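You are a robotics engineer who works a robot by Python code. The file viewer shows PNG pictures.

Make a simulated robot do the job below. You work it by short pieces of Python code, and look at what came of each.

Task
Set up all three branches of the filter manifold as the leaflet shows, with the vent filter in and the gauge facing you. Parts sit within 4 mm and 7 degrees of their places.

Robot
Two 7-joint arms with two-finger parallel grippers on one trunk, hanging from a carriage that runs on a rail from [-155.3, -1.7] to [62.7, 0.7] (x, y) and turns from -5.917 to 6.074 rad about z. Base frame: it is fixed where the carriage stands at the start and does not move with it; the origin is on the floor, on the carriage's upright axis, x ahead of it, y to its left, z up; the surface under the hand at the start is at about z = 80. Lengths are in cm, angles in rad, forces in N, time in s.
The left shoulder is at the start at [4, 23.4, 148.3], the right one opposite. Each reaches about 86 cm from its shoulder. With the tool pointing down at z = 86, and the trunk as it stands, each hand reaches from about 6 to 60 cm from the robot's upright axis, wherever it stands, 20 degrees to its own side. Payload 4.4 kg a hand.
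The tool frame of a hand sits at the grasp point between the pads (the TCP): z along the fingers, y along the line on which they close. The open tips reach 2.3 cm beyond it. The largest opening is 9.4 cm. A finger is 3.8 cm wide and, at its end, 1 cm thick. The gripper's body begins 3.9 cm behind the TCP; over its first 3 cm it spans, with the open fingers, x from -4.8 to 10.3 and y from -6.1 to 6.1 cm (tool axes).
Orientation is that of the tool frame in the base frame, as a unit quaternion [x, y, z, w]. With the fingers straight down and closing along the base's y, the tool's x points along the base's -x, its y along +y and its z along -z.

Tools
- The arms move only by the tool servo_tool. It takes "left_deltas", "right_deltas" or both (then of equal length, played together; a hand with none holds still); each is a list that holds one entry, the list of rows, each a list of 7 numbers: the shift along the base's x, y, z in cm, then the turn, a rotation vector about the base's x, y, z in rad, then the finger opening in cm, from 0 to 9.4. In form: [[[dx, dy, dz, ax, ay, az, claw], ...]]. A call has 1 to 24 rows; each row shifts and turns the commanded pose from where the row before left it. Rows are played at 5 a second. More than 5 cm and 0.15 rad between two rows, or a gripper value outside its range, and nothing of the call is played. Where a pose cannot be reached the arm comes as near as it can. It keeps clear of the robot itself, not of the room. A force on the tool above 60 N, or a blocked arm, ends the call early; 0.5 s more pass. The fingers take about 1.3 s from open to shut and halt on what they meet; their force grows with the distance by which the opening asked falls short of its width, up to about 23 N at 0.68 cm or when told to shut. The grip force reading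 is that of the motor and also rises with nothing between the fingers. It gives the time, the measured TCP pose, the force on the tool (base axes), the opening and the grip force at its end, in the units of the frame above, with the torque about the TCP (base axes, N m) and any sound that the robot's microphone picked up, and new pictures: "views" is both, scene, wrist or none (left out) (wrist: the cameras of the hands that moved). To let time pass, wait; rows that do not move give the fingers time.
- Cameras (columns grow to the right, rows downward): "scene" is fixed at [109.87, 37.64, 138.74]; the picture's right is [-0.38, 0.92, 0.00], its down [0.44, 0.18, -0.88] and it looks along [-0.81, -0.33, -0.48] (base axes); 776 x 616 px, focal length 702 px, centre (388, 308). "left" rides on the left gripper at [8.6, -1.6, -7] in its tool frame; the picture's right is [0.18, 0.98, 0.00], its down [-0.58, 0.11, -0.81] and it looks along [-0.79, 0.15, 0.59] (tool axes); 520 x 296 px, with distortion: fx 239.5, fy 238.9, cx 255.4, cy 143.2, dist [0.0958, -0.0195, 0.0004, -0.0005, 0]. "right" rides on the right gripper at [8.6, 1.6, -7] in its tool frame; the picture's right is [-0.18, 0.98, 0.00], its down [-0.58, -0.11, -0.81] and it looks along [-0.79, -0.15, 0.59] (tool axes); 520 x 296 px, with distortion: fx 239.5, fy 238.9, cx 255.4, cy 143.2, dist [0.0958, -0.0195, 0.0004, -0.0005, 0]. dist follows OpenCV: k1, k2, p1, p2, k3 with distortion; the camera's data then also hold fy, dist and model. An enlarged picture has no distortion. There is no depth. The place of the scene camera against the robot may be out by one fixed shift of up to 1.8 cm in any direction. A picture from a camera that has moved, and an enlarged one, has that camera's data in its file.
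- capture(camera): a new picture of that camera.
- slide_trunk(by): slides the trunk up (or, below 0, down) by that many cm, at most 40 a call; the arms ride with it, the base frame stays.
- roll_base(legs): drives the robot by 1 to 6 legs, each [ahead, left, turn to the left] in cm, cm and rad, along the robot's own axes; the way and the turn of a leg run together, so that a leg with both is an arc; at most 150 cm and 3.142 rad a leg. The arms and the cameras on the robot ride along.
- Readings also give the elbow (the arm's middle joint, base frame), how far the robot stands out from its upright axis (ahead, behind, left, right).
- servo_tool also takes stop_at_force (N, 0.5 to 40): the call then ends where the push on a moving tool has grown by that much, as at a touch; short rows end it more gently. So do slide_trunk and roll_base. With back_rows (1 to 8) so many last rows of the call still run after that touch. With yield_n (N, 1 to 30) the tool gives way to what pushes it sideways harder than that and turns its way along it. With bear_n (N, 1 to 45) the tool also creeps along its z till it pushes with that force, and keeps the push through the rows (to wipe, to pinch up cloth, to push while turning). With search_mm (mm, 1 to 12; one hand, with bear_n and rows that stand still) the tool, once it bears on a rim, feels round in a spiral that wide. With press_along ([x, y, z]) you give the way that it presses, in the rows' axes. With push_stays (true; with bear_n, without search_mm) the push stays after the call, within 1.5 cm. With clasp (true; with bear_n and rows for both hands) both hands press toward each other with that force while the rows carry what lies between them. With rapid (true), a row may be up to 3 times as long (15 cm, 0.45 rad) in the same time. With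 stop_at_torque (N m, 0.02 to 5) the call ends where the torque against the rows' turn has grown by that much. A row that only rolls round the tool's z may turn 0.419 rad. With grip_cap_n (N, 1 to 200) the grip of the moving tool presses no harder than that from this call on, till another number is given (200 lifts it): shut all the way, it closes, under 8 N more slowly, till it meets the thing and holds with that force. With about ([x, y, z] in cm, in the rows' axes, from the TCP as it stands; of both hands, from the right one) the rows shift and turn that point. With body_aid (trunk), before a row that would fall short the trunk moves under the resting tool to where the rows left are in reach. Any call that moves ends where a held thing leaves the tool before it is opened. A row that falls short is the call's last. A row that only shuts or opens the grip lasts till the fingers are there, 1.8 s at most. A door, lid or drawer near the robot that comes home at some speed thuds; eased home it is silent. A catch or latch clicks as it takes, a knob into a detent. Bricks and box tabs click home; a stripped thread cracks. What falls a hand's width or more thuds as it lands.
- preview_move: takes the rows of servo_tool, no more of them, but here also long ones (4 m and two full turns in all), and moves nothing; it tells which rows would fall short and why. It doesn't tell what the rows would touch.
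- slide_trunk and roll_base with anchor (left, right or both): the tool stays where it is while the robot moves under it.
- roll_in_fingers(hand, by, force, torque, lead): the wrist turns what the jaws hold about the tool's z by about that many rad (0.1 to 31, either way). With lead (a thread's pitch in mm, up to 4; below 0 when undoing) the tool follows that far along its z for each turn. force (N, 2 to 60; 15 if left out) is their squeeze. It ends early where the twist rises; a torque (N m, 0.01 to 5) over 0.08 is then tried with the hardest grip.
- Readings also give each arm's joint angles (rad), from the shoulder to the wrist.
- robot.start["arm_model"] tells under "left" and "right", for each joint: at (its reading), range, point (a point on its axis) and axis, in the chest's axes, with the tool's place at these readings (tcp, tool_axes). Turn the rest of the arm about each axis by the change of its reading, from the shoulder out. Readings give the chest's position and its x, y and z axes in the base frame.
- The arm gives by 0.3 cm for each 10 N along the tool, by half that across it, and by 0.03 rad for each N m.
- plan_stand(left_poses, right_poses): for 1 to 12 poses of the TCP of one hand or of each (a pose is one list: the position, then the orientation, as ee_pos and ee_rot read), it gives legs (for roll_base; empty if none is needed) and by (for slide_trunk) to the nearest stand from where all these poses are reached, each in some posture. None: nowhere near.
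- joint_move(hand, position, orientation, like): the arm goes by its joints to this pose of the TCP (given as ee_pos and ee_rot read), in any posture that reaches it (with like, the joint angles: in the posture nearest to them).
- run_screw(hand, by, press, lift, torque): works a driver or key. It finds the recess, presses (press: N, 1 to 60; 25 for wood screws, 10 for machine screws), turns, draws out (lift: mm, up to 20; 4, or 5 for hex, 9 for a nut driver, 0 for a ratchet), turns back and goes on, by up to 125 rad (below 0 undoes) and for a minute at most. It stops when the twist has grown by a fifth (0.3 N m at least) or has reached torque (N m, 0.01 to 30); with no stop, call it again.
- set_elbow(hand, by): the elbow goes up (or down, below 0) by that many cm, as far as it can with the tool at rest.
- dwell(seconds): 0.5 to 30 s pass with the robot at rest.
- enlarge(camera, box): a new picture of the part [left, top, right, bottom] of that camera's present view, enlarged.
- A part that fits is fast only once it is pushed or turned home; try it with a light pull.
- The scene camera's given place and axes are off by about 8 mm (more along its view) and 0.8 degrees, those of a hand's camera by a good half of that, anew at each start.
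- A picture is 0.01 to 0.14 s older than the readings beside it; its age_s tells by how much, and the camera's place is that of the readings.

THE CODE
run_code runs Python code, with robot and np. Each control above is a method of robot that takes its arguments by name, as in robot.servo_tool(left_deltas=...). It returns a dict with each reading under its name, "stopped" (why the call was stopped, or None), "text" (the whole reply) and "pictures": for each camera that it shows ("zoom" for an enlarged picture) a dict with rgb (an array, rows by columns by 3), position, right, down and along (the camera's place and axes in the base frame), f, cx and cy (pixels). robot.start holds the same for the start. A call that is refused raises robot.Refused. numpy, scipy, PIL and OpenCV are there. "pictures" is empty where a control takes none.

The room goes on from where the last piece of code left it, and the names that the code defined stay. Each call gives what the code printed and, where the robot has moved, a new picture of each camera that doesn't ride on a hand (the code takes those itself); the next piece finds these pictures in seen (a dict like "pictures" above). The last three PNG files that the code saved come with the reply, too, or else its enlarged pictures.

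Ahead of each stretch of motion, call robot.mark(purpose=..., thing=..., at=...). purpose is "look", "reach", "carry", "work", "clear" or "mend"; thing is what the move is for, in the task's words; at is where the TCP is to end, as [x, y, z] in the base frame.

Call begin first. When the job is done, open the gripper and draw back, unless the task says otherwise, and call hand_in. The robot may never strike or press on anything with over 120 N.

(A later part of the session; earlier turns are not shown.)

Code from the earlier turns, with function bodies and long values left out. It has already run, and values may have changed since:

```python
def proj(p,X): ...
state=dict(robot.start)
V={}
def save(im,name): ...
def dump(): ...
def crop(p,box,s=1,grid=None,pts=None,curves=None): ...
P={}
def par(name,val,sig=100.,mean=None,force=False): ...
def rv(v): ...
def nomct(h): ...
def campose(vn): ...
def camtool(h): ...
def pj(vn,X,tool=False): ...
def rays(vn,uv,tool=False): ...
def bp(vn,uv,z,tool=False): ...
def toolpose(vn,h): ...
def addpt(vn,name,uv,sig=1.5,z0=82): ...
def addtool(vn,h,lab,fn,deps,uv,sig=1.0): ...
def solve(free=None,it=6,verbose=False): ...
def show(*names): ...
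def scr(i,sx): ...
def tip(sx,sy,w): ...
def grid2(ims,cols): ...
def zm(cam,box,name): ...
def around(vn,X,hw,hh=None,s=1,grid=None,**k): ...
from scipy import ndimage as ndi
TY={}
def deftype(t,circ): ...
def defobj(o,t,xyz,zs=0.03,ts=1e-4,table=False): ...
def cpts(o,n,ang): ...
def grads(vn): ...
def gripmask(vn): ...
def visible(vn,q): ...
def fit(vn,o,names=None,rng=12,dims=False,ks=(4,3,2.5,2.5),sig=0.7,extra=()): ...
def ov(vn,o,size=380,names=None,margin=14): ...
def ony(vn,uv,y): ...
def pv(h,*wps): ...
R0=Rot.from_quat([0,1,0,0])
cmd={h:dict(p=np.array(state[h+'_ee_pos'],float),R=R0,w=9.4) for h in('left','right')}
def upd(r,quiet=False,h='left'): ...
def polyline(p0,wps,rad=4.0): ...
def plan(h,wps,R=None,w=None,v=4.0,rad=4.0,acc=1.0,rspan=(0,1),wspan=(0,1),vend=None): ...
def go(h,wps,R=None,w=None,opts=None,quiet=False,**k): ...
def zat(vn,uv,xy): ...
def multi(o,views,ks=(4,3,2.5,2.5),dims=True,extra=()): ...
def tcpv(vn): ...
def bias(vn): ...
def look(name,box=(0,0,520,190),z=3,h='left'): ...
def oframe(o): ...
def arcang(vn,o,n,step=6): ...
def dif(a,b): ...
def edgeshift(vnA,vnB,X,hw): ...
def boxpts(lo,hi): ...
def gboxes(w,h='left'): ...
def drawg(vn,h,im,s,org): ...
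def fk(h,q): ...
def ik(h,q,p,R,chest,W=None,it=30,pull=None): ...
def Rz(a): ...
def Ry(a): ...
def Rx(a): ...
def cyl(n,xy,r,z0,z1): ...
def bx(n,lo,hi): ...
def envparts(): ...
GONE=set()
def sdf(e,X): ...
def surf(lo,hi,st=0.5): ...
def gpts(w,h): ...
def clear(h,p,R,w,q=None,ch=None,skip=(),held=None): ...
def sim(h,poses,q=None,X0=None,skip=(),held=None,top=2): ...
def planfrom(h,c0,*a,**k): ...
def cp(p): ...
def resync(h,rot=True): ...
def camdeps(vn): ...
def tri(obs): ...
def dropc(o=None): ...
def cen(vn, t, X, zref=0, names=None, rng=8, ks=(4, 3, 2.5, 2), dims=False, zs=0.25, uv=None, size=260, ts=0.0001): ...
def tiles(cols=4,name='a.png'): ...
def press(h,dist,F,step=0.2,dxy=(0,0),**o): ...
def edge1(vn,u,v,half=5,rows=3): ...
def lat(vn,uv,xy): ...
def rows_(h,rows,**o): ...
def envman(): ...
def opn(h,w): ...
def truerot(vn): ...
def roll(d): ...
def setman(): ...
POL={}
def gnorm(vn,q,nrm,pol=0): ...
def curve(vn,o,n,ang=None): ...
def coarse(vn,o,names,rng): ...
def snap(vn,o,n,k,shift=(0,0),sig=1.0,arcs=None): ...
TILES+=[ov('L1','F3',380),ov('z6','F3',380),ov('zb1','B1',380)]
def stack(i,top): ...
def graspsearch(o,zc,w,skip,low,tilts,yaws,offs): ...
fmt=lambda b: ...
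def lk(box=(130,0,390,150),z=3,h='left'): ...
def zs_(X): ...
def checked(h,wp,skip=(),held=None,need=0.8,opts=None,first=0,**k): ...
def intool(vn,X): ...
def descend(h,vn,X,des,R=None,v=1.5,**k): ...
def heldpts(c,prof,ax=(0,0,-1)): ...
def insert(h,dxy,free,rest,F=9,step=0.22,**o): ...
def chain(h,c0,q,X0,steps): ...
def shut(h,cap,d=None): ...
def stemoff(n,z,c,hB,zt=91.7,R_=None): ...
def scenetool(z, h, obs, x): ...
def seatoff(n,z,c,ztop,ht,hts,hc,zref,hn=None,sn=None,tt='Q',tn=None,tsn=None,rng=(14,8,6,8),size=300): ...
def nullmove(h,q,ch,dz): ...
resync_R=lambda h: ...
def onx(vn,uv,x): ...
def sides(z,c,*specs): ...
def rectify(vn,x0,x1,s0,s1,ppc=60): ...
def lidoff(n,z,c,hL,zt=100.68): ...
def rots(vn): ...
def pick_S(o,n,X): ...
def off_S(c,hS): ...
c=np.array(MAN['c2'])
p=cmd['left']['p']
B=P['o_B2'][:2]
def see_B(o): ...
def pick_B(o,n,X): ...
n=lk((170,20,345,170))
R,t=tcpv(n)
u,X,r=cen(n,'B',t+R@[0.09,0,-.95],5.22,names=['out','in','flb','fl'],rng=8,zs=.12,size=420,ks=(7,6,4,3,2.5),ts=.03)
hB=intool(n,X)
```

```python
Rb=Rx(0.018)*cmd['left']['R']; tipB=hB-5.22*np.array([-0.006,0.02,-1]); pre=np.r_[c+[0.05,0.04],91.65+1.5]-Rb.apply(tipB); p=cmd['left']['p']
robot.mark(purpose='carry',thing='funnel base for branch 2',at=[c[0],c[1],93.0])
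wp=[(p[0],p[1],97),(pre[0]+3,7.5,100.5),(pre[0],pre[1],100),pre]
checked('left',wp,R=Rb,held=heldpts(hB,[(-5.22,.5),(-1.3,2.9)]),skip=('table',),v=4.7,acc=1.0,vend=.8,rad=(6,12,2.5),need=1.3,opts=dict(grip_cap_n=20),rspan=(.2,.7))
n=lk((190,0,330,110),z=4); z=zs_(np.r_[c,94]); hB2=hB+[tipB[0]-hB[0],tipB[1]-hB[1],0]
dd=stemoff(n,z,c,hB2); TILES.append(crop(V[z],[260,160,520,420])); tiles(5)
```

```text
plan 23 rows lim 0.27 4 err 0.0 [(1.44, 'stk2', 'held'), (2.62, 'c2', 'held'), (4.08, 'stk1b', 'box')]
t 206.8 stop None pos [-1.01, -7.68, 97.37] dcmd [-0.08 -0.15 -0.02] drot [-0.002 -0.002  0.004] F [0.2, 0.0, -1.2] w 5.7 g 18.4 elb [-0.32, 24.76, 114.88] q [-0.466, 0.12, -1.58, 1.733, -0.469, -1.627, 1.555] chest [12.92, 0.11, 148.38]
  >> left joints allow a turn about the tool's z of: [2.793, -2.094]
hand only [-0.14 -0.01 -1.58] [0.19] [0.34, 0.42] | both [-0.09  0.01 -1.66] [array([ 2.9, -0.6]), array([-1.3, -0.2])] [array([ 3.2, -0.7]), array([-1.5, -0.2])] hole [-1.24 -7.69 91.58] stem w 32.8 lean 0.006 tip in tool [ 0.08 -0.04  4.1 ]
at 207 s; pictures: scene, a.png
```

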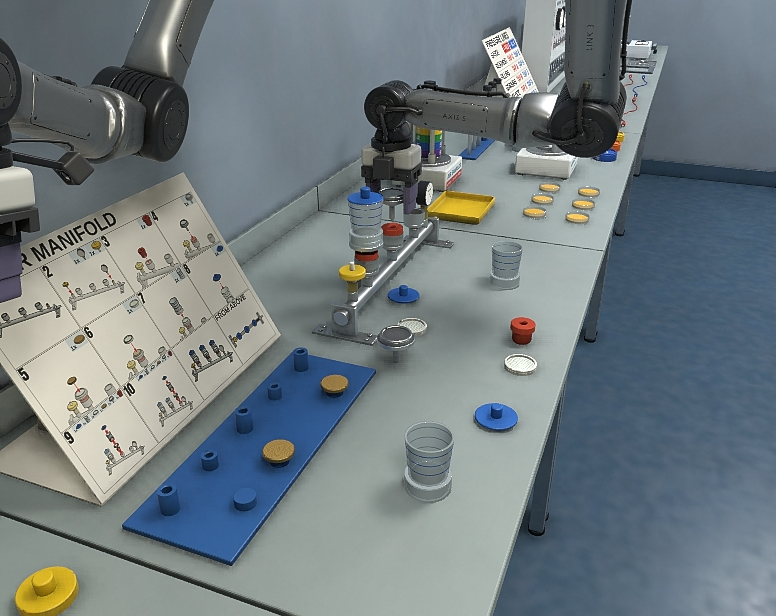

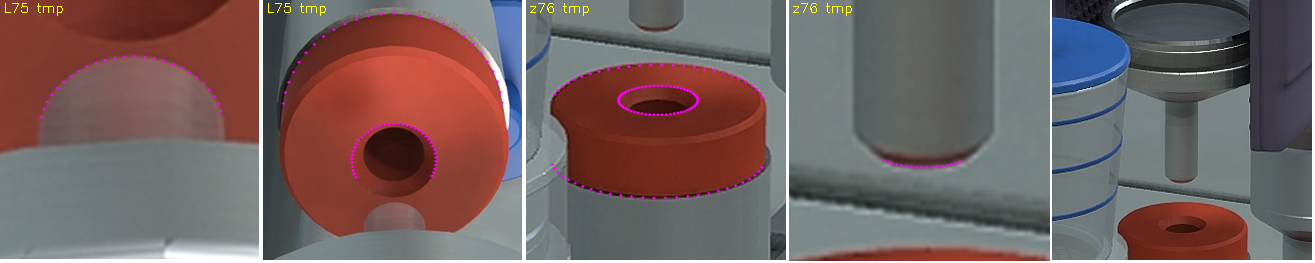

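```python
robot.mark(purpose='work',thing='funnel base for branch 2',at=[c[0],c[1],93.1])
insert('left',(-0.11,0.0),1.2,3.9,F=14)
z=zs_(np.r_[c,93]); save(crop(V[z],[260,180,540,420],1.6,25),'a.png')
u3,Xs,r3=cen(z,'Q',np.r_[c,94],0,rng=5,zs=.01); print(zat(z,u3,c),r3); TILES.clear()
```

```text
t 211.5 stop stopped in row 21 (left hand): the force on the tool changed by as much as was asked; the commanded pose now lies on the row's line, as far along as the tool got pos [-1.24, -7.64, 93.08] dcmd [-0.2  -0.11  0.79] drot [-0.004 -0.     0.004] F [-0.2, -0.6, 0.3] w 5.7 g 18.0 elb [0.62, 24.09, 114.69] q [-0.44, 0.11, -1.562, 1.604, -0.44, -1.511, 1.59] chest [12.92, 0.11, 148.39]
  >> left joints allow a turn about the tool's z of: [2.793, -1.92]
  >> stopped in row 21 (left hand): the force on the tool changed by as much as was asked; the commanded pose now lies on the row's line, as far along as the tool got
went down 4.29 T [-0.01, 0.01, -0.03]
[-1.2  -7.46 93.93] [0.89, 0.81, 0.6]
at 212 s; pictures: scene, a.png
```

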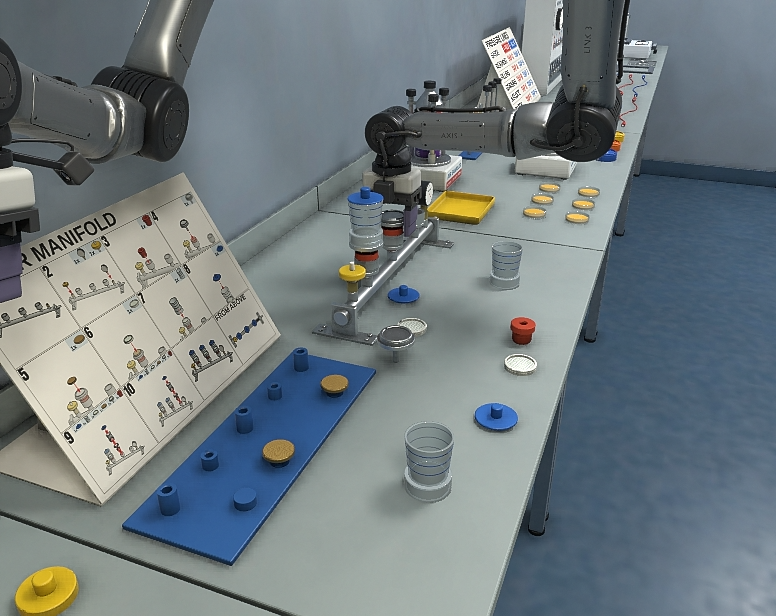

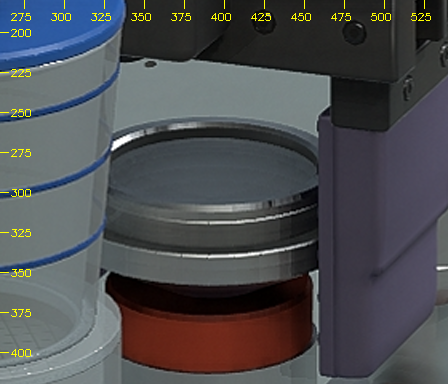

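```python
stack(2,94.05); p=cmd['left']['p']; F=P['F2c'][:2].copy()
robot.mark(purpose='clear',thing='funnel base for branch 2',at=(p+[0,0,6]).round(1).tolist())
opn('left',7.2)
robot.mark(purpose='reach',thing='frit for branch 2',at=[F[0],F[1],84.6])
checked('left',[p+[0,0,7],(p[0]+3,6,100),(F[0]-8,2,96),(F[0],F[1],94),(F[0],F[1],90.0)],R=R0,w=5.6,wspan=(.4,1),v=4.4,acc=.8,vend=.6,rad=(2.5,8,5,2.5),need=.45,rspan=(.15,.6))
def see_F(o):
    n=lk((190,0,330,100)); u,X,r=cen(n,'F',P[o+'c'],.6,rng=16,zs=.1,size=300); print(X.round(2),r,intool(n,X).round(2),bias(n).round(2)); return n,X
n,X=see_F('F2'); tiles()
```

```text
t 212.3 stop None pos [-1.24, -7.64, 93.08] dcmd [0. 0. 0.] drot [-0.004 -0.     0.004] F [0.5, -0.5, -0.1] w 7.22 g 0.1 elb [0.85, 24.33, 114.6] q [-0.44, 0.11, -1.562, 1.602, -0.44, -1.511, 1.59] chest [12.91, 0.11, 148.4]
  >> left joints allow a turn about the tool's z of: [2.793, -1.92]
plan 23 rows lim 0.29 6 err 0.0 [(0.6, 'stk2b', 'fin1'), (1.59, 'stk2', 'tip1'), (1.68, 'c2', 'tip-1')]
t 217.4 stop None pos [52.82, -0.96, 89.86] dcmd [ 0.12  0.16 -0.14] drot [ 0.004 -0.     0.004] F [0.2, 0.6, -0.3] w 5.58 g 0.0 elb [32.19, 23.09, 114.32] q [0.384, 0.052, -1.011, 1.227, 0.354, -1.41, 0.904] chest [12.94, 0.11, 148.43]
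  >> left joints allow a turn about the tool's z of: [4.538, -1.745]
[52.64 -1.17 82.69] [0.28, 0.32] [ 0.14 -0.15  7.29] [ 0.07  0.06 -0.02]
at 217 s; pictures: scene, a.png
```

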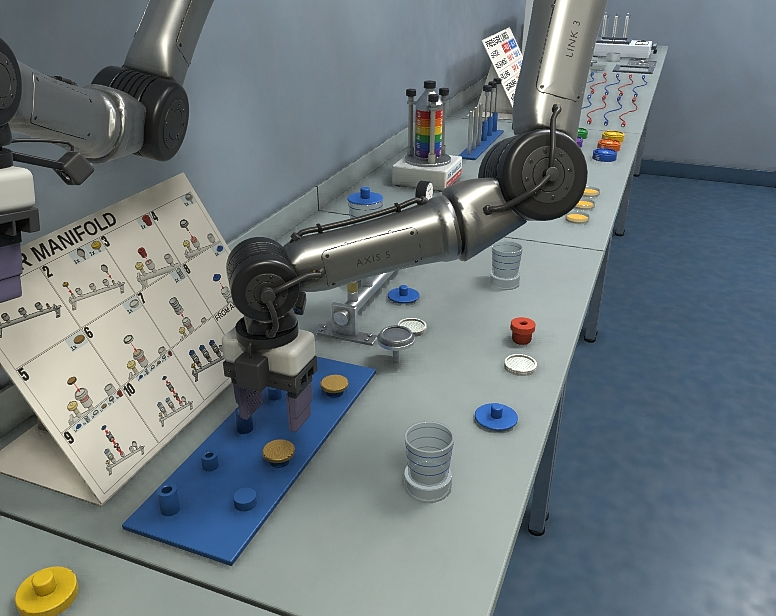

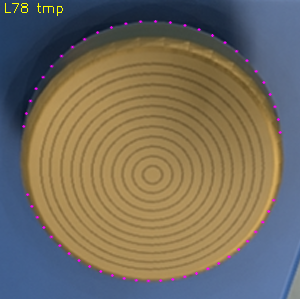

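```python
def shut(h,cap,d=None):
    rows=([[*d,0,0,0,cmd[h]['w']]] if d is not None else [])+[[0,0,0,0,0,0,0]]; cmd[h]['w']=0.0
    if d is not None: cmd[h]['p']=cmd[h]['p']+d
    return upd(robot.servo_tool(**{h+'_deltas':[rows]},grip_cap_n=cap),h=h)
def pick_F(o,n,X):
    descend('left',n,X,[0,0,1.86],v=0.8)
    n=lk((195,55,325,130),z=4); R,t=tcpv(n); u,X,r=cen(n,'F',t+R@[0,0,1.86],.6,rng=20,zs=.25,size=300,ks=(6,5,4,3,2.5)); e=intool(n,X); print(r,e.round(2))
    assert max(r)<0.8 and abs(e[2]-1.86)<.4
    d=e-[e[0],0,1.86]; d[np.abs(d)<0.07]=0
    shut('left',12,cmd['left']['R'].apply(d) if d.any() else None); GONE.add(o); envparts(); cyl('ped'+o,P[o+'c'],1.4,80,82.1)
    n=lk((195,55,325,130),z=4); R,t=tcpv(n); u,X,r=cen(n,'F',t+R@[e[0],0,1.86],.6,rng=10,zs=.25,size=300,ts=.03); h=intool(n,X); print(r,h.round(2),(R.T@oframe('tmp')[0][:,2]).round(3))
    assert 3.7<state['left_width']<4.0 and 1.7<h[2]<2.03; return h
hF=pick_F('F2',n,X); TILES.clear()
c=np.array([-1.13,-7.58]); pre=np.r_[c,94.0+1.3+.6]-R0.apply(hF); p=cmd['left']['p']
robot.mark(purpose='carry',thing='frit for branch 2',at=[c[0],c[1],96.2])
wp=[(p[0],p[1],95),(p[0]-12,4,98),(pre[0]+3,6.5,100.5),(pre[0],pre[1],100),pre]
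checked('left',wp,held=heldpts(hF,[(-.6,2)]),skip=('table','pedF2'),v=4.5,acc=.9,vend=.7,rad=(5,8,10,2.5),need=1.1)
n=lk((190,10,330,140),z=4); z=zs_(np.r_[c,95]); TY['Q']['ft']=[(85,125)]; TY['Q']['flb']=[(-80,80)]
seatoff(n,z,c,94.0,'F','FS',hF,.6); tiles()
```

```text
descend by [-0.13 -0.12 -5.43]
t 219.5 stop None pos [52.64, -1.05, 84.46] dcmd [ 0.06  0.19 -0.11] drot [ 0.004 -0.     0.006] F [0.4, 0.3, -0.4] w 5.58 g 0.1 elb [32.13, 20.56, 114.75] q [0.387, -0.017, -1.014, 0.979, 0.337, -1.227, 0.857] chest [12.93, 0.11, 148.43]
  >> left joints allow a turn about the tool's z of: [4.363, -1.571]
[0.3, 0.39] [-0.01 -0.02  1.85]
t 220.7 stop None pos [52.64, -1.07, 84.46] dcmd [ 0.06  0.17 -0.11] drot [ 0.002 -0.     0.006] F [-1.0, 0.2, 0.6] w 3.9 g 10.4 elb [32.13, 20.56, 114.75] q [0.387, -0.017, -1.012, 0.979, 0.337, -1.227, 0.857] chest [12.93, 0.12, 148.43]
  >> left joints allow a turn about the tool's z of: [4.363, -1.571]
[0.27, 0.24] [ 0.   -0.03  1.83] [-0.006  0.003 -1.   ]
plan 22 rows lim 0.27 6 err 0.0 [(1.25, 'stk2b', 'held'), (1.96, 'rack', 'held'), (3.5, 'stk2', 'held')]
t 225.5 stop None pos [-1.1, -7.49, 97.63] dcmd [ 0.03  0.06 -0.1 ] drot [ 0.002 -0.     0.006] F [0.0, 0.0, -0.2] w 3.9 g 10.5 elb [-0.38, 24.98, 115.08] q [-0.48, 0.131, -1.569, 1.754, -0.482, -1.618, 1.541] chest [12.94, 0.11, 148.4]
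  >> left joints allow a turn about the tool's z of: [2.793, -2.094]
hand only [-0.22 -0.13 -1.81] | both [-0.21 -0.11 -1.86] [array([-4. ,  0.7]), array([1.9, 0.3])] [array([-1.9,  0.3]), array([1. , 0.1])] seat [-1.16 -7.49 93.94] held [-0.02 -0.02  1.86] [-0.14 -0.05  1.96] [0.42, 0.4] [1.04, 0.55, 0.67] [0.83, 0.73, 0.91, 0.64] [0.76, 0.73]
at 226 s; pictures: scene, a.png
```

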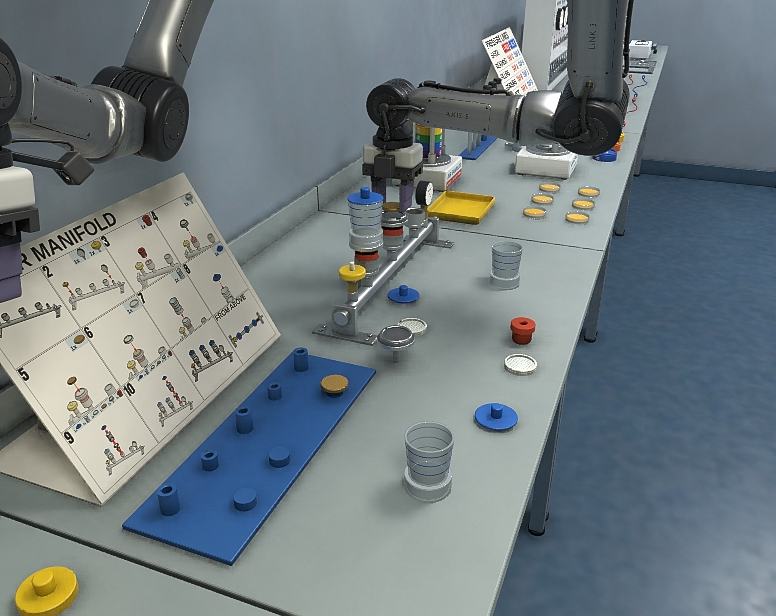

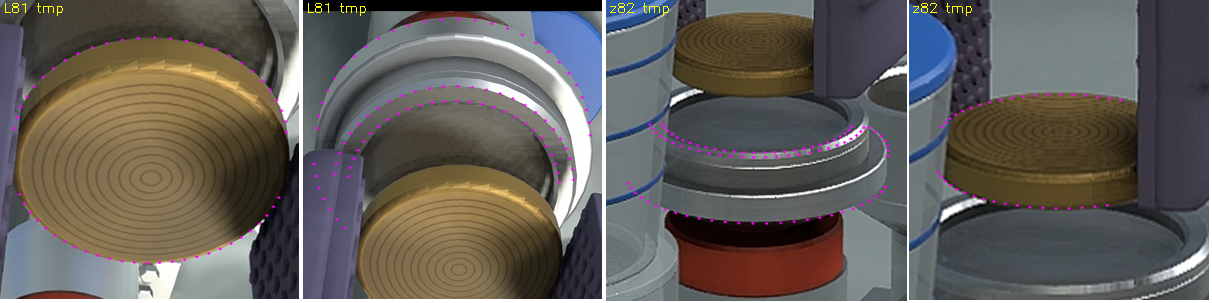

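```python
insert('left',(-0.21,-0.13),0.85,1.1,F=4,step=0.1)
n=lk((190,10,330,140),z=4); z=zs_(np.r_[c,95]); save(grid2([V[n]['rgb'],crop(V[z],[260,220,520,460],2,25)],2),'a.png')
R,t=tcpv(n); u,X,r=cen(n,'F',t+R@hF,.6,rng=6,zs=.2,ts=.05); print(r,intool(n,X).round(2),(R.T@oframe('tmp')[0][:,2]).round(3))
u2,Xc,r2=cen(n,'Q',X-[0,0,.45],0,rng=8,zs=.1); print((Xc-X).round(2),r2); TILES.clear()
```

```text
t 228.2 stop stopped in row 11 (left hand): the force on the tool changed by as much as was asked; the commanded pose now lies on the row's line, as far along as the tool got pos [-1.23, -7.6, 96.31] dcmd [0.11 0.08 0.53] drot [ 0.002 -0.     0.006] F [-0.6, 0.0, -0.1] w 3.9 g 10.5 elb [-0.28, 24.93, 114.89] q [-0.464, 0.124, -1.574, 1.707, -0.464, -1.585, 1.564] chest [12.93, 0.11, 148.42]
  >> left joints allow a turn about the tool's z of: [2.793, -2.094]
  >> stopped in row 11 (left hand): the force on the tool changed by as much as was asked; the commanded pose now lies on the row's line, as far along as the tool got
went down 1.32 T [-0.04, -0.01, 0.0]
[0.3, 0.67] [ 0.03 -0.05  1.82] [ 0.    -0.006 -1.   ]
[-0.04  0.03 -0.35] [0.8, 0.51, 0.66]
at 228 s; pictures: scene, a.png
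```

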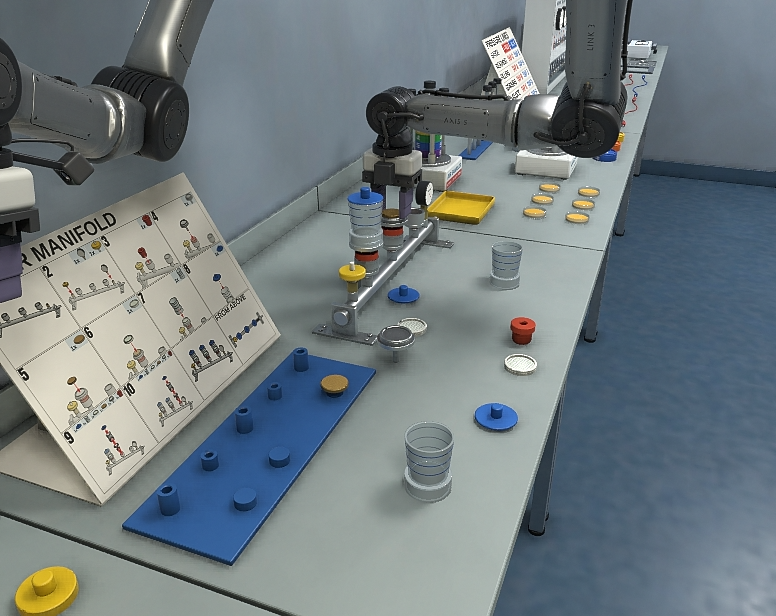

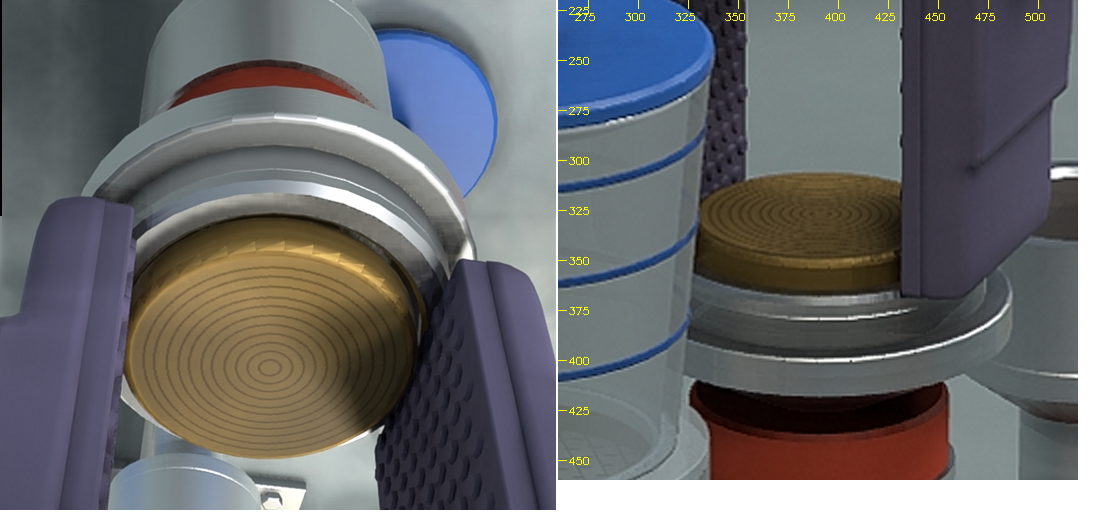

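```python
def free_F(c,hF):
    opn('left',6.2); n=lk((190,10,330,140),z=4); R,t=tcpv(n); u,X,r=cen(n,'F',t+R@(hF+[0,0,.15]),.6,rng=8,zs=.2,ts=.05,size=300); e=intool(n,X); ax=R.T@oframe('tmp')[0][:,2]; print(r,e.round(2),ax.round(3))
    z=zs_(np.r_[c,95]); TILES.append(crop(V[z],[300,270,500,420],2)); assert np.abs(ax[:2]).max()<0.03 and e[2]>hF[2]+0.03
stack(2,94.35); p=cmd['left']['p']; M=P['o_M2'][:2]
robot.mark(purpose='clear',thing='frit for branch 2',at=(p+[0,0,3]).round(1).tolist())
free_F(c,hF)
robot.mark(purpose='reach',thing='membrane for branch 2',at=[M[0],M[1],82.5])
wp=[p+[0,0,4],(p[0]+1,3,99),(M[0],M[1]+0.8,96),(M[0],M[1],88.3)]
checked('left',wp,w=6.6,v=3.2,acc=.6,vend=.5,rad=(2,6,4),need=0.0)
def see_M(o):
    n=lk((185,0,335,100)); u,X,r=cen(n,'M',[*P['o_'+o][:2],80.93],.93,rng=16,zs=.1,size=300); print(X.round(2),r,intool(n,X).round(2),bias(n).round(2)); return n,X
n,X=see_M('M2'); print(sim('left',plan('left',[(M[0],M[1],82.5)])[1],top=4)[1]); tiles()
```

```text
t 229.2 stop None pos [-1.23, -7.58, 96.3] dcmd [ 0.    0.02 -0.01] drot [ 0.002 -0.     0.006] F [-0.8, 0.8, 0.3] w 6.19 g 0.0 elb [-0.28, 24.93, 114.89] q [-0.464, 0.124, -1.574, 1.707, -0.464, -1.585, 1.564] chest [12.93, 0.12, 148.43]
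  >> left joints allow a turn about the tool's z of: [2.793, -2.094]
[0.33, 0.59] [-0.01 -0.03  1.95] [-0.01   0.005 -1.   ]
plan 16 rows lim 0.32 6 err 0.0 [(0.35, 'stk2b', 'tip1'), (1.81, 'stk1b', 'white'), (2.72, 'Vs', 'fin-1')]
t 232.9 stop None pos [14.12, 2.17, 88.17] dcmd [-0.05 -0.02 -0.13] drot [ 0.002 -0.     0.006] F [-0.8, -0.2, -0.2] w 6.57 g 0.0 elb [9.13, 33.35, 112.88] q [-0.222, 0.347, -1.37, 1.78, -0.154, -1.4, 1.401] chest [12.93, 0.11, 148.45]
  >> left joints allow a turn about the tool's z of: [5.411, -2.443]
[14.12  2.32 80.76] [0.53, 0.3, 0.37, 0.5] [ 0.05 -0.1   7.4 ] [-0.    0.23 -0.13]
{'err': np.float64(0.0), 'lim': (np.float64(0.62), 6), 'jump': np.float64(0.08), 'near': [(0.2, 'table', 'tip-1'), (0.77, 'M2', 'tip1'), (1.45, 'stk1b', 'wrist'), (2.46, 'Vs', 'bar')]}
at 233 s; pictures: scene, a.png
```

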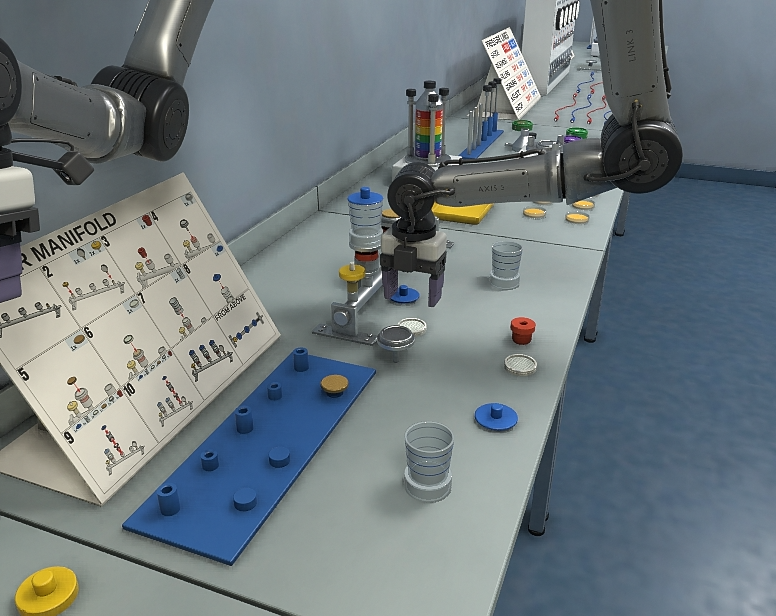

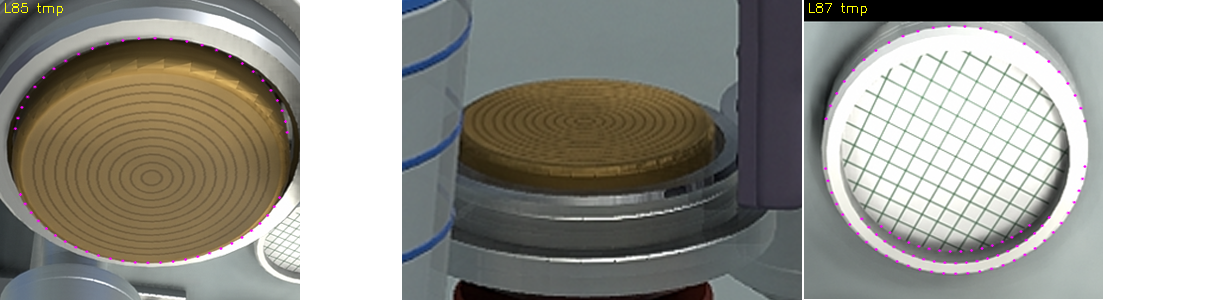

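```python
def pick_M(o,n,X):
    descend('left',n,X,[0,0,1.70],v=0.8,opts=dict(stop_at_force=4))
    shut('left',12); GONE.add(o); envparts()
    n=lk((180,40,340,140),z=3); R,t=tcpv(n); u,X,r=cen(n,'M',t+R@[0,0,1.68],.93,rng=10,zs=.15,size=330,ts=.03); h=intool(n,X); print(r,h.round(2),(R.T@oframe('tmp')[0][:,2]).round(3))
    assert 4.7<state['left_width']<5.05; return h
hM=pick_M('M2',n,X)
pre=np.r_[c,94.0+1.5+.93]-R0.apply(hM); p=cmd['left']['p']
robot.mark(purpose='carry',thing='membrane for branch 2',at=[c[0],c[1],96.6])
wp=[(p[0],p[1]+0.6,97),(pre[0]+1,3,100),(pre[0],pre[1],100),pre]
checked('left',wp,held=heldpts(hM,[(-.93,2.5)]),skip=('table',),v=3.2,acc=.6,vend=.5,rad=(5,6,2),need=1.1)
n=lk((180,10,340,140),z=4); z=zs_(np.r_[c,95]); TILES.append(V[n]['rgb']); TILES.append(crop(V[z],[280,200,520,440],2,25)); tiles()
```

```text
descend by [-0.04 -0.09 -5.7 ]
t 235.8 stop None pos [14.01, 2.23, 82.65] dcmd [-0.12  0.13  0.05] drot [ 0.002 -0.     0.006] F [0.4, -0.1, -0.4] w 6.57 g 0.1 elb [9.38, 31.4, 112.24] q [-0.213, 0.297, -1.353, 1.566, -0.154, -1.236, 1.407] chest [12.94, 0.12, 148.45]
  >> left joints allow a turn about the tool's z of: [5.411, -2.269]
t 237.3 stop None pos [14.0, 2.22, 82.65] dcmd [-0.13  0.12  0.05] drot [ 0.002 -0.     0.006] F [-0.8, 0.4, -0.1] w 4.88 g 11.6 elb [9.38, 31.4, 112.24] q [-0.213, 0.297, -1.353, 1.566, -0.154, -1.236, 1.407] chest [12.93, 0.12, 148.45]
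  >> left joints allow a turn about the tool's z of: [5.411, -2.269]
[0.41, 0.55, 0.42, 0.81] [-0.04 -0.01  1.76] [-0.009  0.008 -1.   ]
plan 18 rows lim 0.33 6 err 0.0 [(1.15, 'stk2b', 'held'), (1.36, 'stk1b', 'wrist'), (2.39, 'Vs', 'white')]
t 241.3 stop None pos [-1.28, -7.58, 98.19] dcmd [-0.11 -0.01 -0.  ] drot [ 0.002 -0.     0.006] F [0.4, -0.6, -0.1] w 4.89 g 11.4 elb [-0.85, 25.28, 115.18] q [-0.483, 0.129, -1.576, 1.759, -0.485, -1.627, 1.543] chest [12.82, 0.18, 148.54]
  >> left joints allow a turn about the tool's z of: [2.793, -2.094]
at 241 s; pictures: scene, a.png
```

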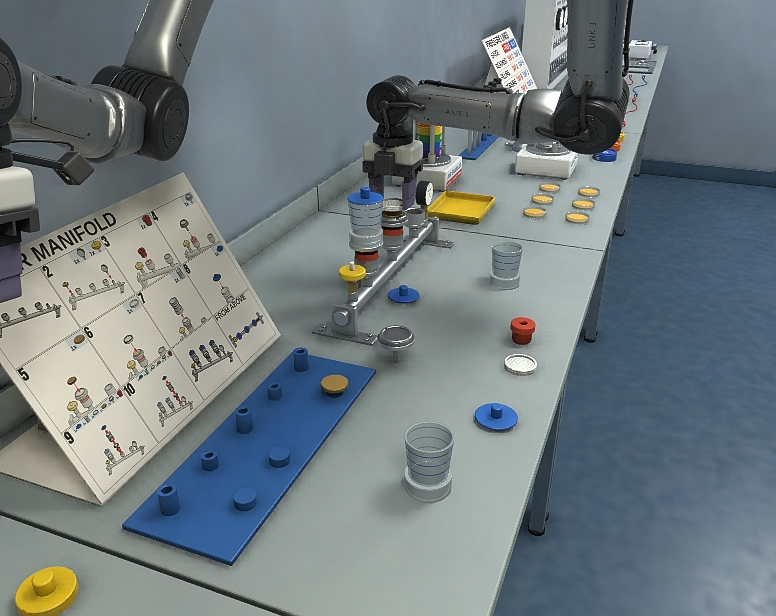

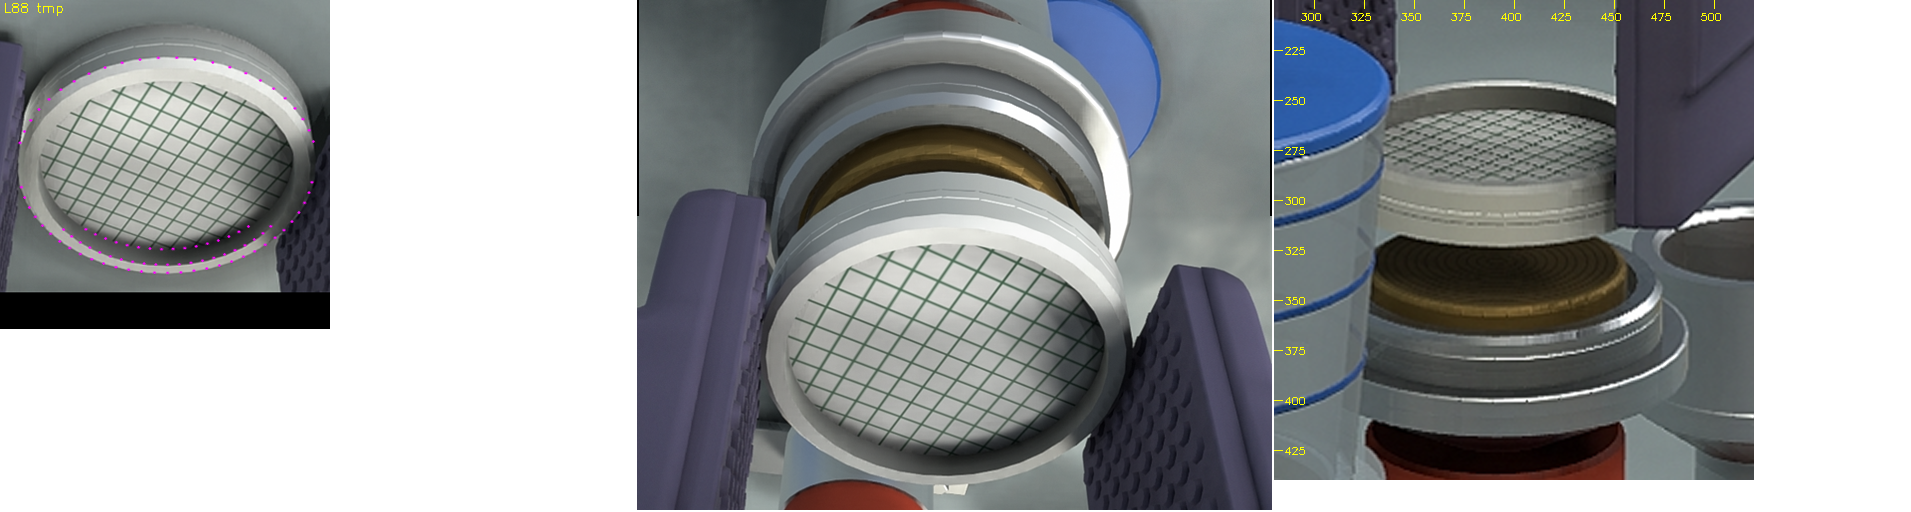

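```python
def vedge(vn,u,v,half=5):
    im=V[vn]['rgb'].astype(np.float32); g=im[:,int(u)-4:int(u)+5].mean(1); m=np.linalg.norm(ndi.gaussian_filter1d(g,0.8,axis=0,order=1),axis=1)
    i=int(round(v))-half+m[int(round(v))-half:int(round(v))+half+1].argmax(); a,b,c_=m[i-1:i+2]; return i+0.5*(a-c_)/(a-2*b+c_)
def off_M(n,z,c,hM):
    R,t=tcpv(n); u1,Xh,r1=cen(n,'MX',t+R@hM,.93,names=['hbot','htop'],rng=5,zs=.05,size=330)
    u2,Xc,r2=cen(n,'Q',Xh-[0,0,2.43],0,rng=14,zs=.12,size=330,ks=(5,4,3,2.5))
    print('hand only',(Xc-Xh).round(2),intool(n,Xh).round(2),r1,r2)
    dd=campose(z)[1][:2]-c; dd/=np.linalg.norm(dd); ch=c+(Xh-Xc)[:2]
    u,v=pj(z,np.r_[c+2.88*dd,94-1.34])[0]; zf=zat(z,(u,vedge(z,u,v,6)),c+2.88*dd)[2]
    u,v=pj(z,np.r_[ch+2.5*dd,zf+1.34+(Xh-Xc)[2]-.93])[0]; zr=zat(z,(u,vedge(z,u,v,6)),ch+2.5*dd)[2]
    gap=zr-zf-1.34; print('scene: flange bottom',zf,'ring bottom',zr,'gap',round(gap,2))
    Xc2=bp(n,u2,Xh[2]-.93-gap); print('with that gap',(Xc2-Xh).round(2)); return Xc2-Xh
off_M(n,z,c,hM); tiles()
```

```text
hand only [-0.05 -0.07 -2.39] [-0.07 -0.01  1.72] [0.67, 0.8] [1.01, 0.63, 0.58]
scene: flange bottom 92.63 ring bottom 95.51 gap 1.54
with that gap [ 0.02 -0.05 -2.47]
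at 241 s; pictures: a.png
```

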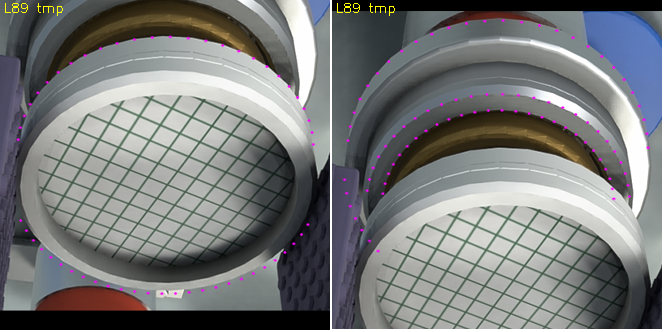

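```python
insert('left',(-0.01,-0.06),0.95,1.15,F=5,step=0.1)
n=lk((180,10,340,140),z=4); z=zs_(np.r_[c,95]); save(grid2([V[n]['rgb'],crop(V[z],[300,260,510,430],2.6,25)],2),'a.png')
```

```text
t 244.3 stop stopped in row 12 (left hand): the force on the tool changed by as much as was asked; the commanded pose now lies on the row's line, as far along as the tool got pos [-1.3, -7.55, 96.56] dcmd [-0.12  0.08  0.47] drot [ 0.002 -0.002  0.006] F [0.0, 0.5, 1.1] w 4.89 g 10.6 elb [-0.16, 24.73, 114.99] q [-0.464, 0.126, -1.58, 1.719, -0.466, -1.595, 1.564] chest [12.86, 0.07, 148.41]
  >> left joints allow a turn about the tool's z of: [2.793, -2.094]
  >> stopped in row 12 (left hand): the force on the tool changed by as much as was asked; the commanded pose now lies on the row's line, as far along as the tool got
went down 1.63 T [-0.04, 0.04, 0.01]
at 244 s; pictures: scene, a.png
```

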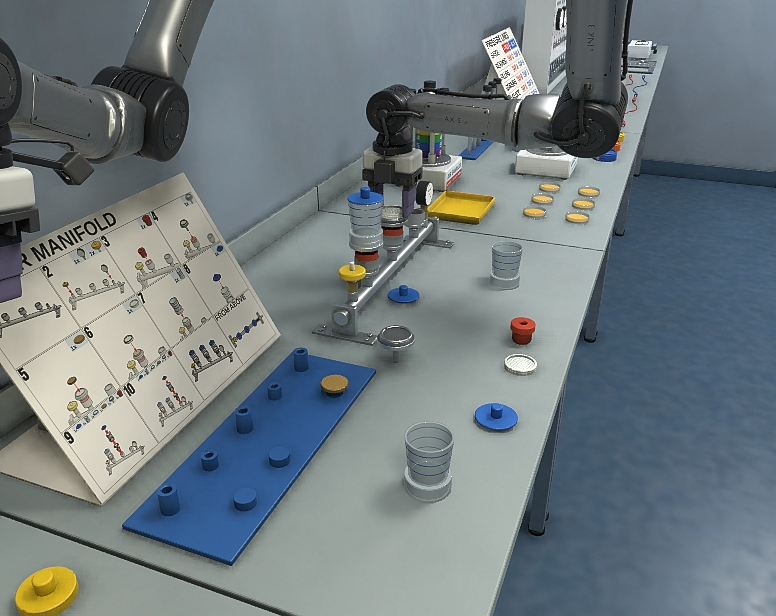

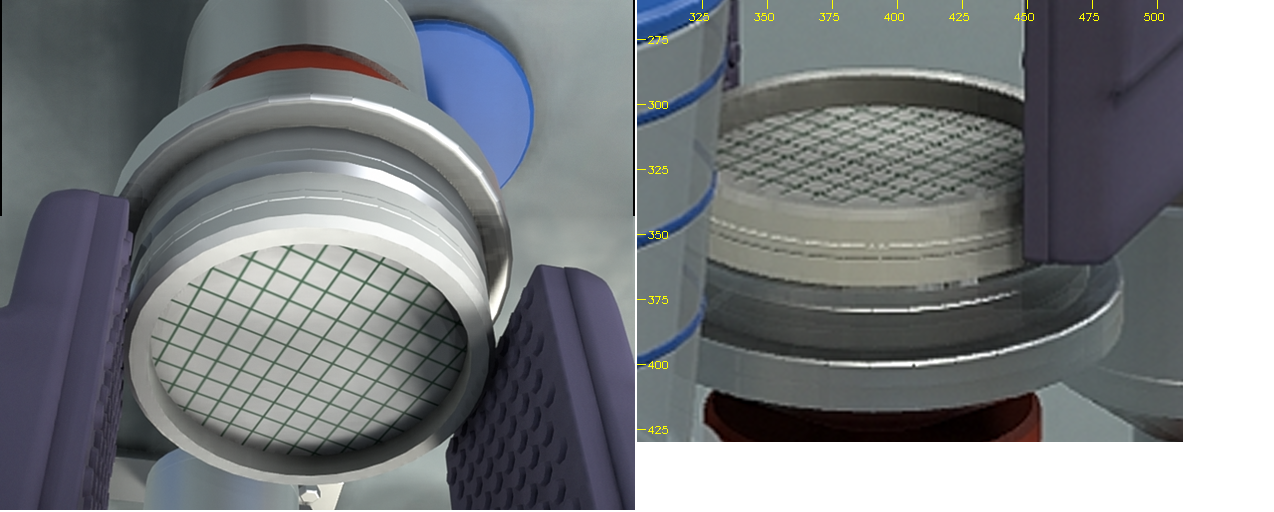

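```python
stack(2,94.97); p=cmd['left']['p']; U=P['o_U1'][:2]+[0.15,0.08]
robot.mark(purpose='clear',thing='membrane for branch 2',at=(p+[0,0,3]).round(1).tolist())
opn('left',6.4)
robot.mark(purpose='reach',thing='funnel for branch 2',at=[U[0],U[1],87.3])
checked('left',[p+[0,0,4],(p[0]+3,7,100),(U[0],U[1],98),(U[0],U[1],93.3)],w=8.4,wspan=(.3,1),v=4.4,acc=.8,vend=.6,rad=(2,9,3),need=.1)
def see_U(U):
    n=lk((170,0,350,110)); u,X,r=cen(n,'U',[*U,87.42],7.41,names=['top','tin'],rng=14,zs=.1,size=330); print(X.round(2),r,intool(n,X).round(2),bias(n).round(2)); return n,X
n,X=see_U(U); tiles()
```

```text
t 245.0 stop None pos [-1.29, -7.55, 96.55] dcmd [ 0.01  0.   -0.01] drot [ 0.002 -0.002  0.006] F [0.4, -0.8, -0.2] w 6.41 g 0.0 elb [-0.16, 24.73, 114.99] q [-0.464, 0.126, -1.58, 1.719, -0.466, -1.595, 1.564] chest [12.85, 0.08, 148.41]
  >> left joints allow a turn about the tool's z of: [2.793, -2.094]
plan 22 rows lim 0.24 4 err 0.0 [(0.21, 'stk2b', 'tip-1'), (3.22, 'stk2', 'tip-1'), (3.74, 'U1', 'tip-1')]
t 249.7 stop None pos [49.22, 17.36, 93.45] dcmd [ 0.   -0.01  0.15] drot [0.    0.002 0.006] F [0.5, -0.6, -0.2] w 8.38 g 0.0 elb [27.91, 41.24, 117.02] q [0.3, 0.548, -0.99, 1.695, 0.555, -1.419, 0.892] chest [12.86, 0.07, 148.39]
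  >> left joints allow a turn about the tool's z of: [4.712, -2.967]
[49.23 17.46 87.37] [0.5, 0.38] [ 0.07 -0.01  5.97] [0.09 0.1  0.03]
at 250 s; pictures: scene, a.png
```

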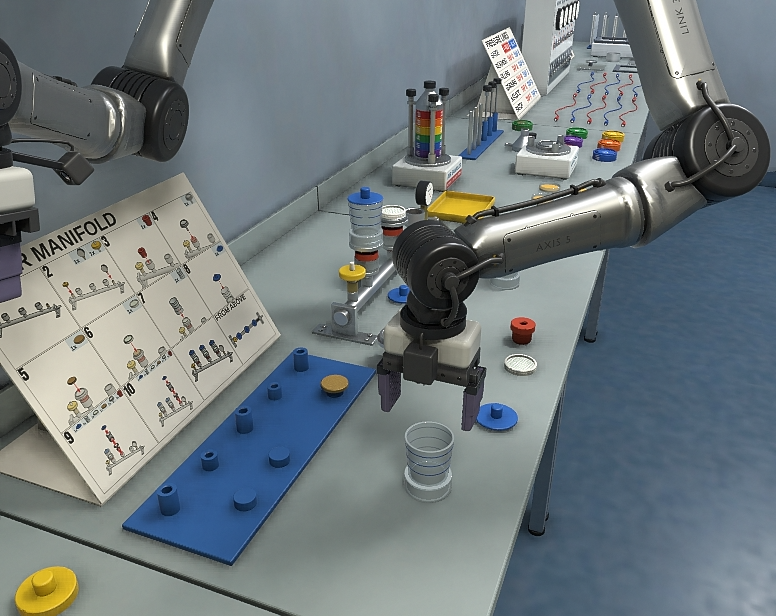

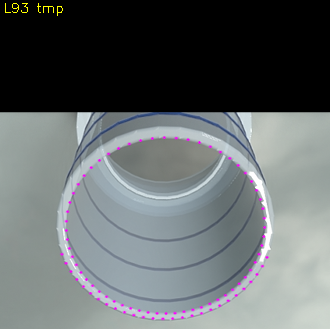

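```python
def pick_U(o,n,X):
    descend('left',n,X,[0,0,-0.1],v=1.2); shut('left',14); GONE.add(o); envparts()
    n=lk((160,0,360,160)); R,t=tcpv(n); u,X,r=cen(n,'U',t+R@[0,0,-.1],7.41,rng=8,zs=.1,size=330,ts=.03); h=intool(n,X); print(r,h.round(2),(R.T@oframe('tmp')[0][:,2]).round(3)); TILES.clear()
    assert 5.5<state['left_width']<5.9; return h
hU=pick_U('U1',n,X)
c=np.array([-1.17,-7.56]); pre=np.r_[c,94.96+1.0+7.41]-R0.apply(hU); p=cmd['left']['p']
robot.mark(purpose='carry',thing='funnel for branch 2',at=[c[0],c[1],100.6])
checked('left',[(p[0],p[1],99),(pre[0]+3,6,104.5),(pre[0],pre[1],105.3),pre],held=heldpts(hU,[(-7.41,2.9),(-4,2.9)]),skip=('table',),v=4.4,acc=.9,vend=.6,rad=(6,10,2),need=.9)
n=lk((160,0,420,160)); z=zs_(np.r_[c,96]); save(grid2([V[n]['rgb'],crop(V[z],[280,180,520,460],1.7,25)],2),'a.png')
```

```text
descend by [-0.08 -0.01 -6.07]
t 251.8 stop None pos [49.13, 17.34, 87.28] dcmd [-0.01 -0.02  0.05] drot [0.    0.002 0.006] F [1.1, 0.8, -1.0] w 8.38 g 0.1 elb [27.53, 38.39, 116.0] q [0.279, 0.478, -1.009, 1.485, 0.517, -1.267, 0.833] chest [12.86, 0.07, 148.39]
  >> left joints allow a turn about the tool's z of: [4.712, -2.967]
t 253.4 stop None pos [49.13, 17.3, 87.27] dcmd [-0.01 -0.06  0.04] drot [ 0. -0. -0.] F [1.2, -0.5, -1.1] w 5.69 g 12.9 elb [27.53, 38.39, 116.0] q [0.281, 0.478, -1.011, 1.485, 0.515, -1.267, 0.829] chest [12.85, 0.07, 148.39]
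  >> left joints allow a turn about the tool's z of: [4.712, -2.967]
[0.45, 0.67, 0.75, 0.75] [ 0.07 -0.   -0.21] [ 0.004  0.003 -1.   ]
plan 23 rows lim 0.14 4 err 0.0 [(0.99, 'stk2b', 'held'), (4.25, 'stk2', 'held'), (5.49, 'c2', 'held')]
t 258.4 stop None pos [-0.98, -7.55, 103.01] dcmd [ 0.12  0.01 -0.15] drot [ 0. -0. -0.] F [0.2, -1.0, 0.5] w 5.69 g 12.9 elb [-0.73, 24.79, 115.23] q [-0.473, 0.12, -1.648, 1.89, -0.492, -1.782, 1.536] chest [12.92, 0.12, 148.47]
  >> left joints allow a turn about the tool's z of: [2.618, -1.92]
at 258 s; pictures: scene, a.png
```

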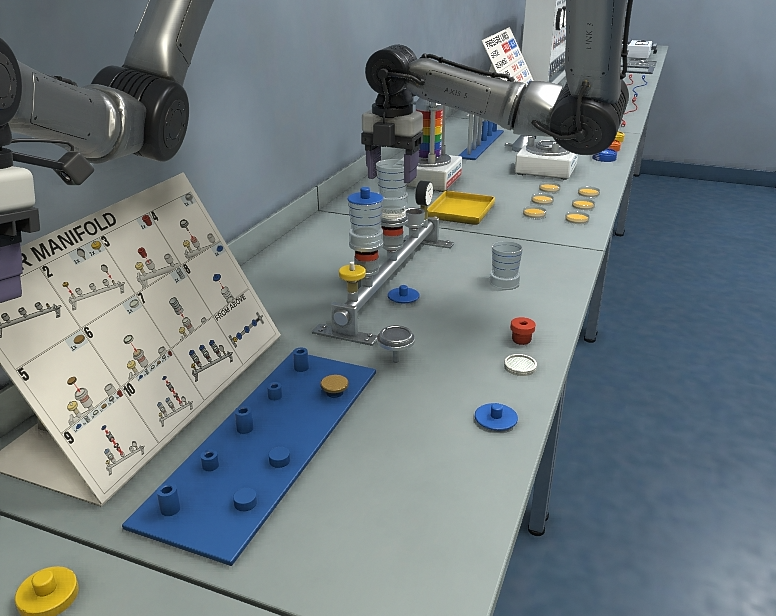

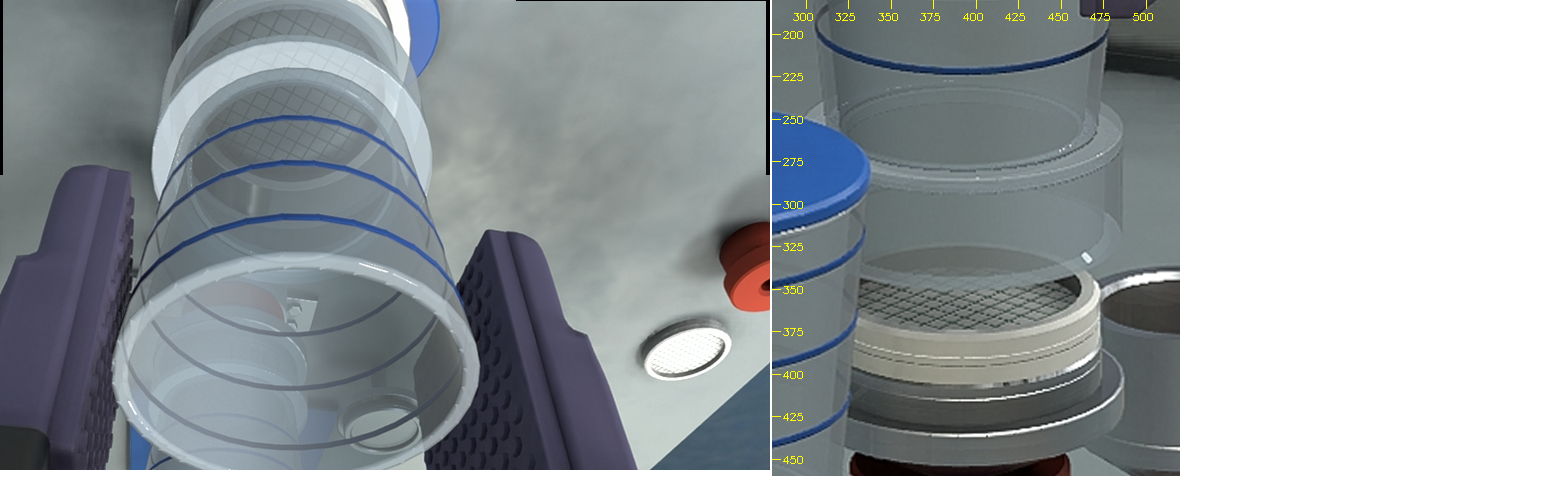

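```python
deftype('MT',{'far':(-.02,2.45,[(135,225)]),'mem':(-.39,2.14,[(125,235)]),'top':(-.07,2.5,[(45,80),(280,315)])}); POL.update({('MT','far'):-1,('MT','mem'):0})
def side1(z,c,X,r,s=1):
    X=np.array(X,float); t=campose(z)[1]; d=(X-t)[:2]; d/=np.linalg.norm(d); nr=np.r_[d[1],-d[0],0]; nr*=np.sign(nr[1]); u,v=pj(z,X+s*r*nr)[0]
    return round(float(lat(z,(edge1(z,u,v,5,2),v),c)-s*r),3)
def off_U(n,z,c,hU):
    R,t=tcpv(n); u1,Xh,r=cen(n,'U',t+R@hU,7.41,rng=5,zs=.05,size=400,ts=.03); Xb=oframe('tmp')[1].copy(); ub=pj(n,Xb+[0,0,1.93])[0]; print('funnel top',Xh.round(2),'bottom',Xb.round(2),r); TILES.clear()
    dd=campose(z)[1][:2]-c; dd/=np.linalg.norm(dd)
    u,v=pj(z,np.r_[c+2.88*dd,94-1.34])[0]; zf=zat(z,(u,vedge(z,u,v,6)),c+2.88*dd)[2]
    u,v=pj(z,np.r_[c+2.85*dd,Xb[2]+1.95])[0]; zk=zat(z,(u,vedge(z,u,v,7)),c+2.85*dd)[2]; print('scene: flange bottom',zf,'skirt top',zk)
    zt=Xb[2]+1.93-(zk-zf)+2.28
    u2,Xc,r=cen(n,'MT',[*c,zt],0,rng=8,zs=.01,size=500); print('ring',Xc.round(2),r,'offset',(Xc-Xb).round(2))
    im=TILES.pop().astype(np.float32); TILES.append(((im-90)*2.2).clip(0,255).astype(np.uint8))
    print('scene lateral: skirt',side1(z,c,[*c,Xb[2]+1],2.84),'ring',side1(z,c,[*c,94.5],2.48),'base ring',side1(z,c,[*c,93.6],2.5),'flange',side1(z,c,[*c,92.95],2.86))
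off_U(n,z,c,hU); off=TILES[:]; off_U('L56','z57',np.array([10.86,-7.43]),np.array([0,0,-.12])); TILES[:0]=off; tiles()
```

```text
funnel top [ -1.25  -7.61 103.48] bottom [-1.22 -7.61 96.07] [0.62, 0.66, 0.8, 0.61]
scene: flange bottom 92.62 skirt top 98.02
ring [-1.22 -7.82 94.88] [0.97, 0.66, 0.7] offset [ 0.   -0.21 -1.19]
scene lateral: skirt -0.012 ring -0.022 base ring -0.142 flange -0.105
funnel top [ 10.83  -7.27 103.42] bottom [10.91 -7.32 96.01] [0.79, 0.68, 0.73, 0.71]
scene: flange bottom 92.63 skirt top 98.03
ring [10.79 -7.4  94.82] [0.31, 0.76, 0.73] offset [-0.12 -0.08 -1.19]
scene lateral: skirt 0.056 ring 0.024 base ring -0.063 flange -0.158
at 258 s; pictures: a.png
```

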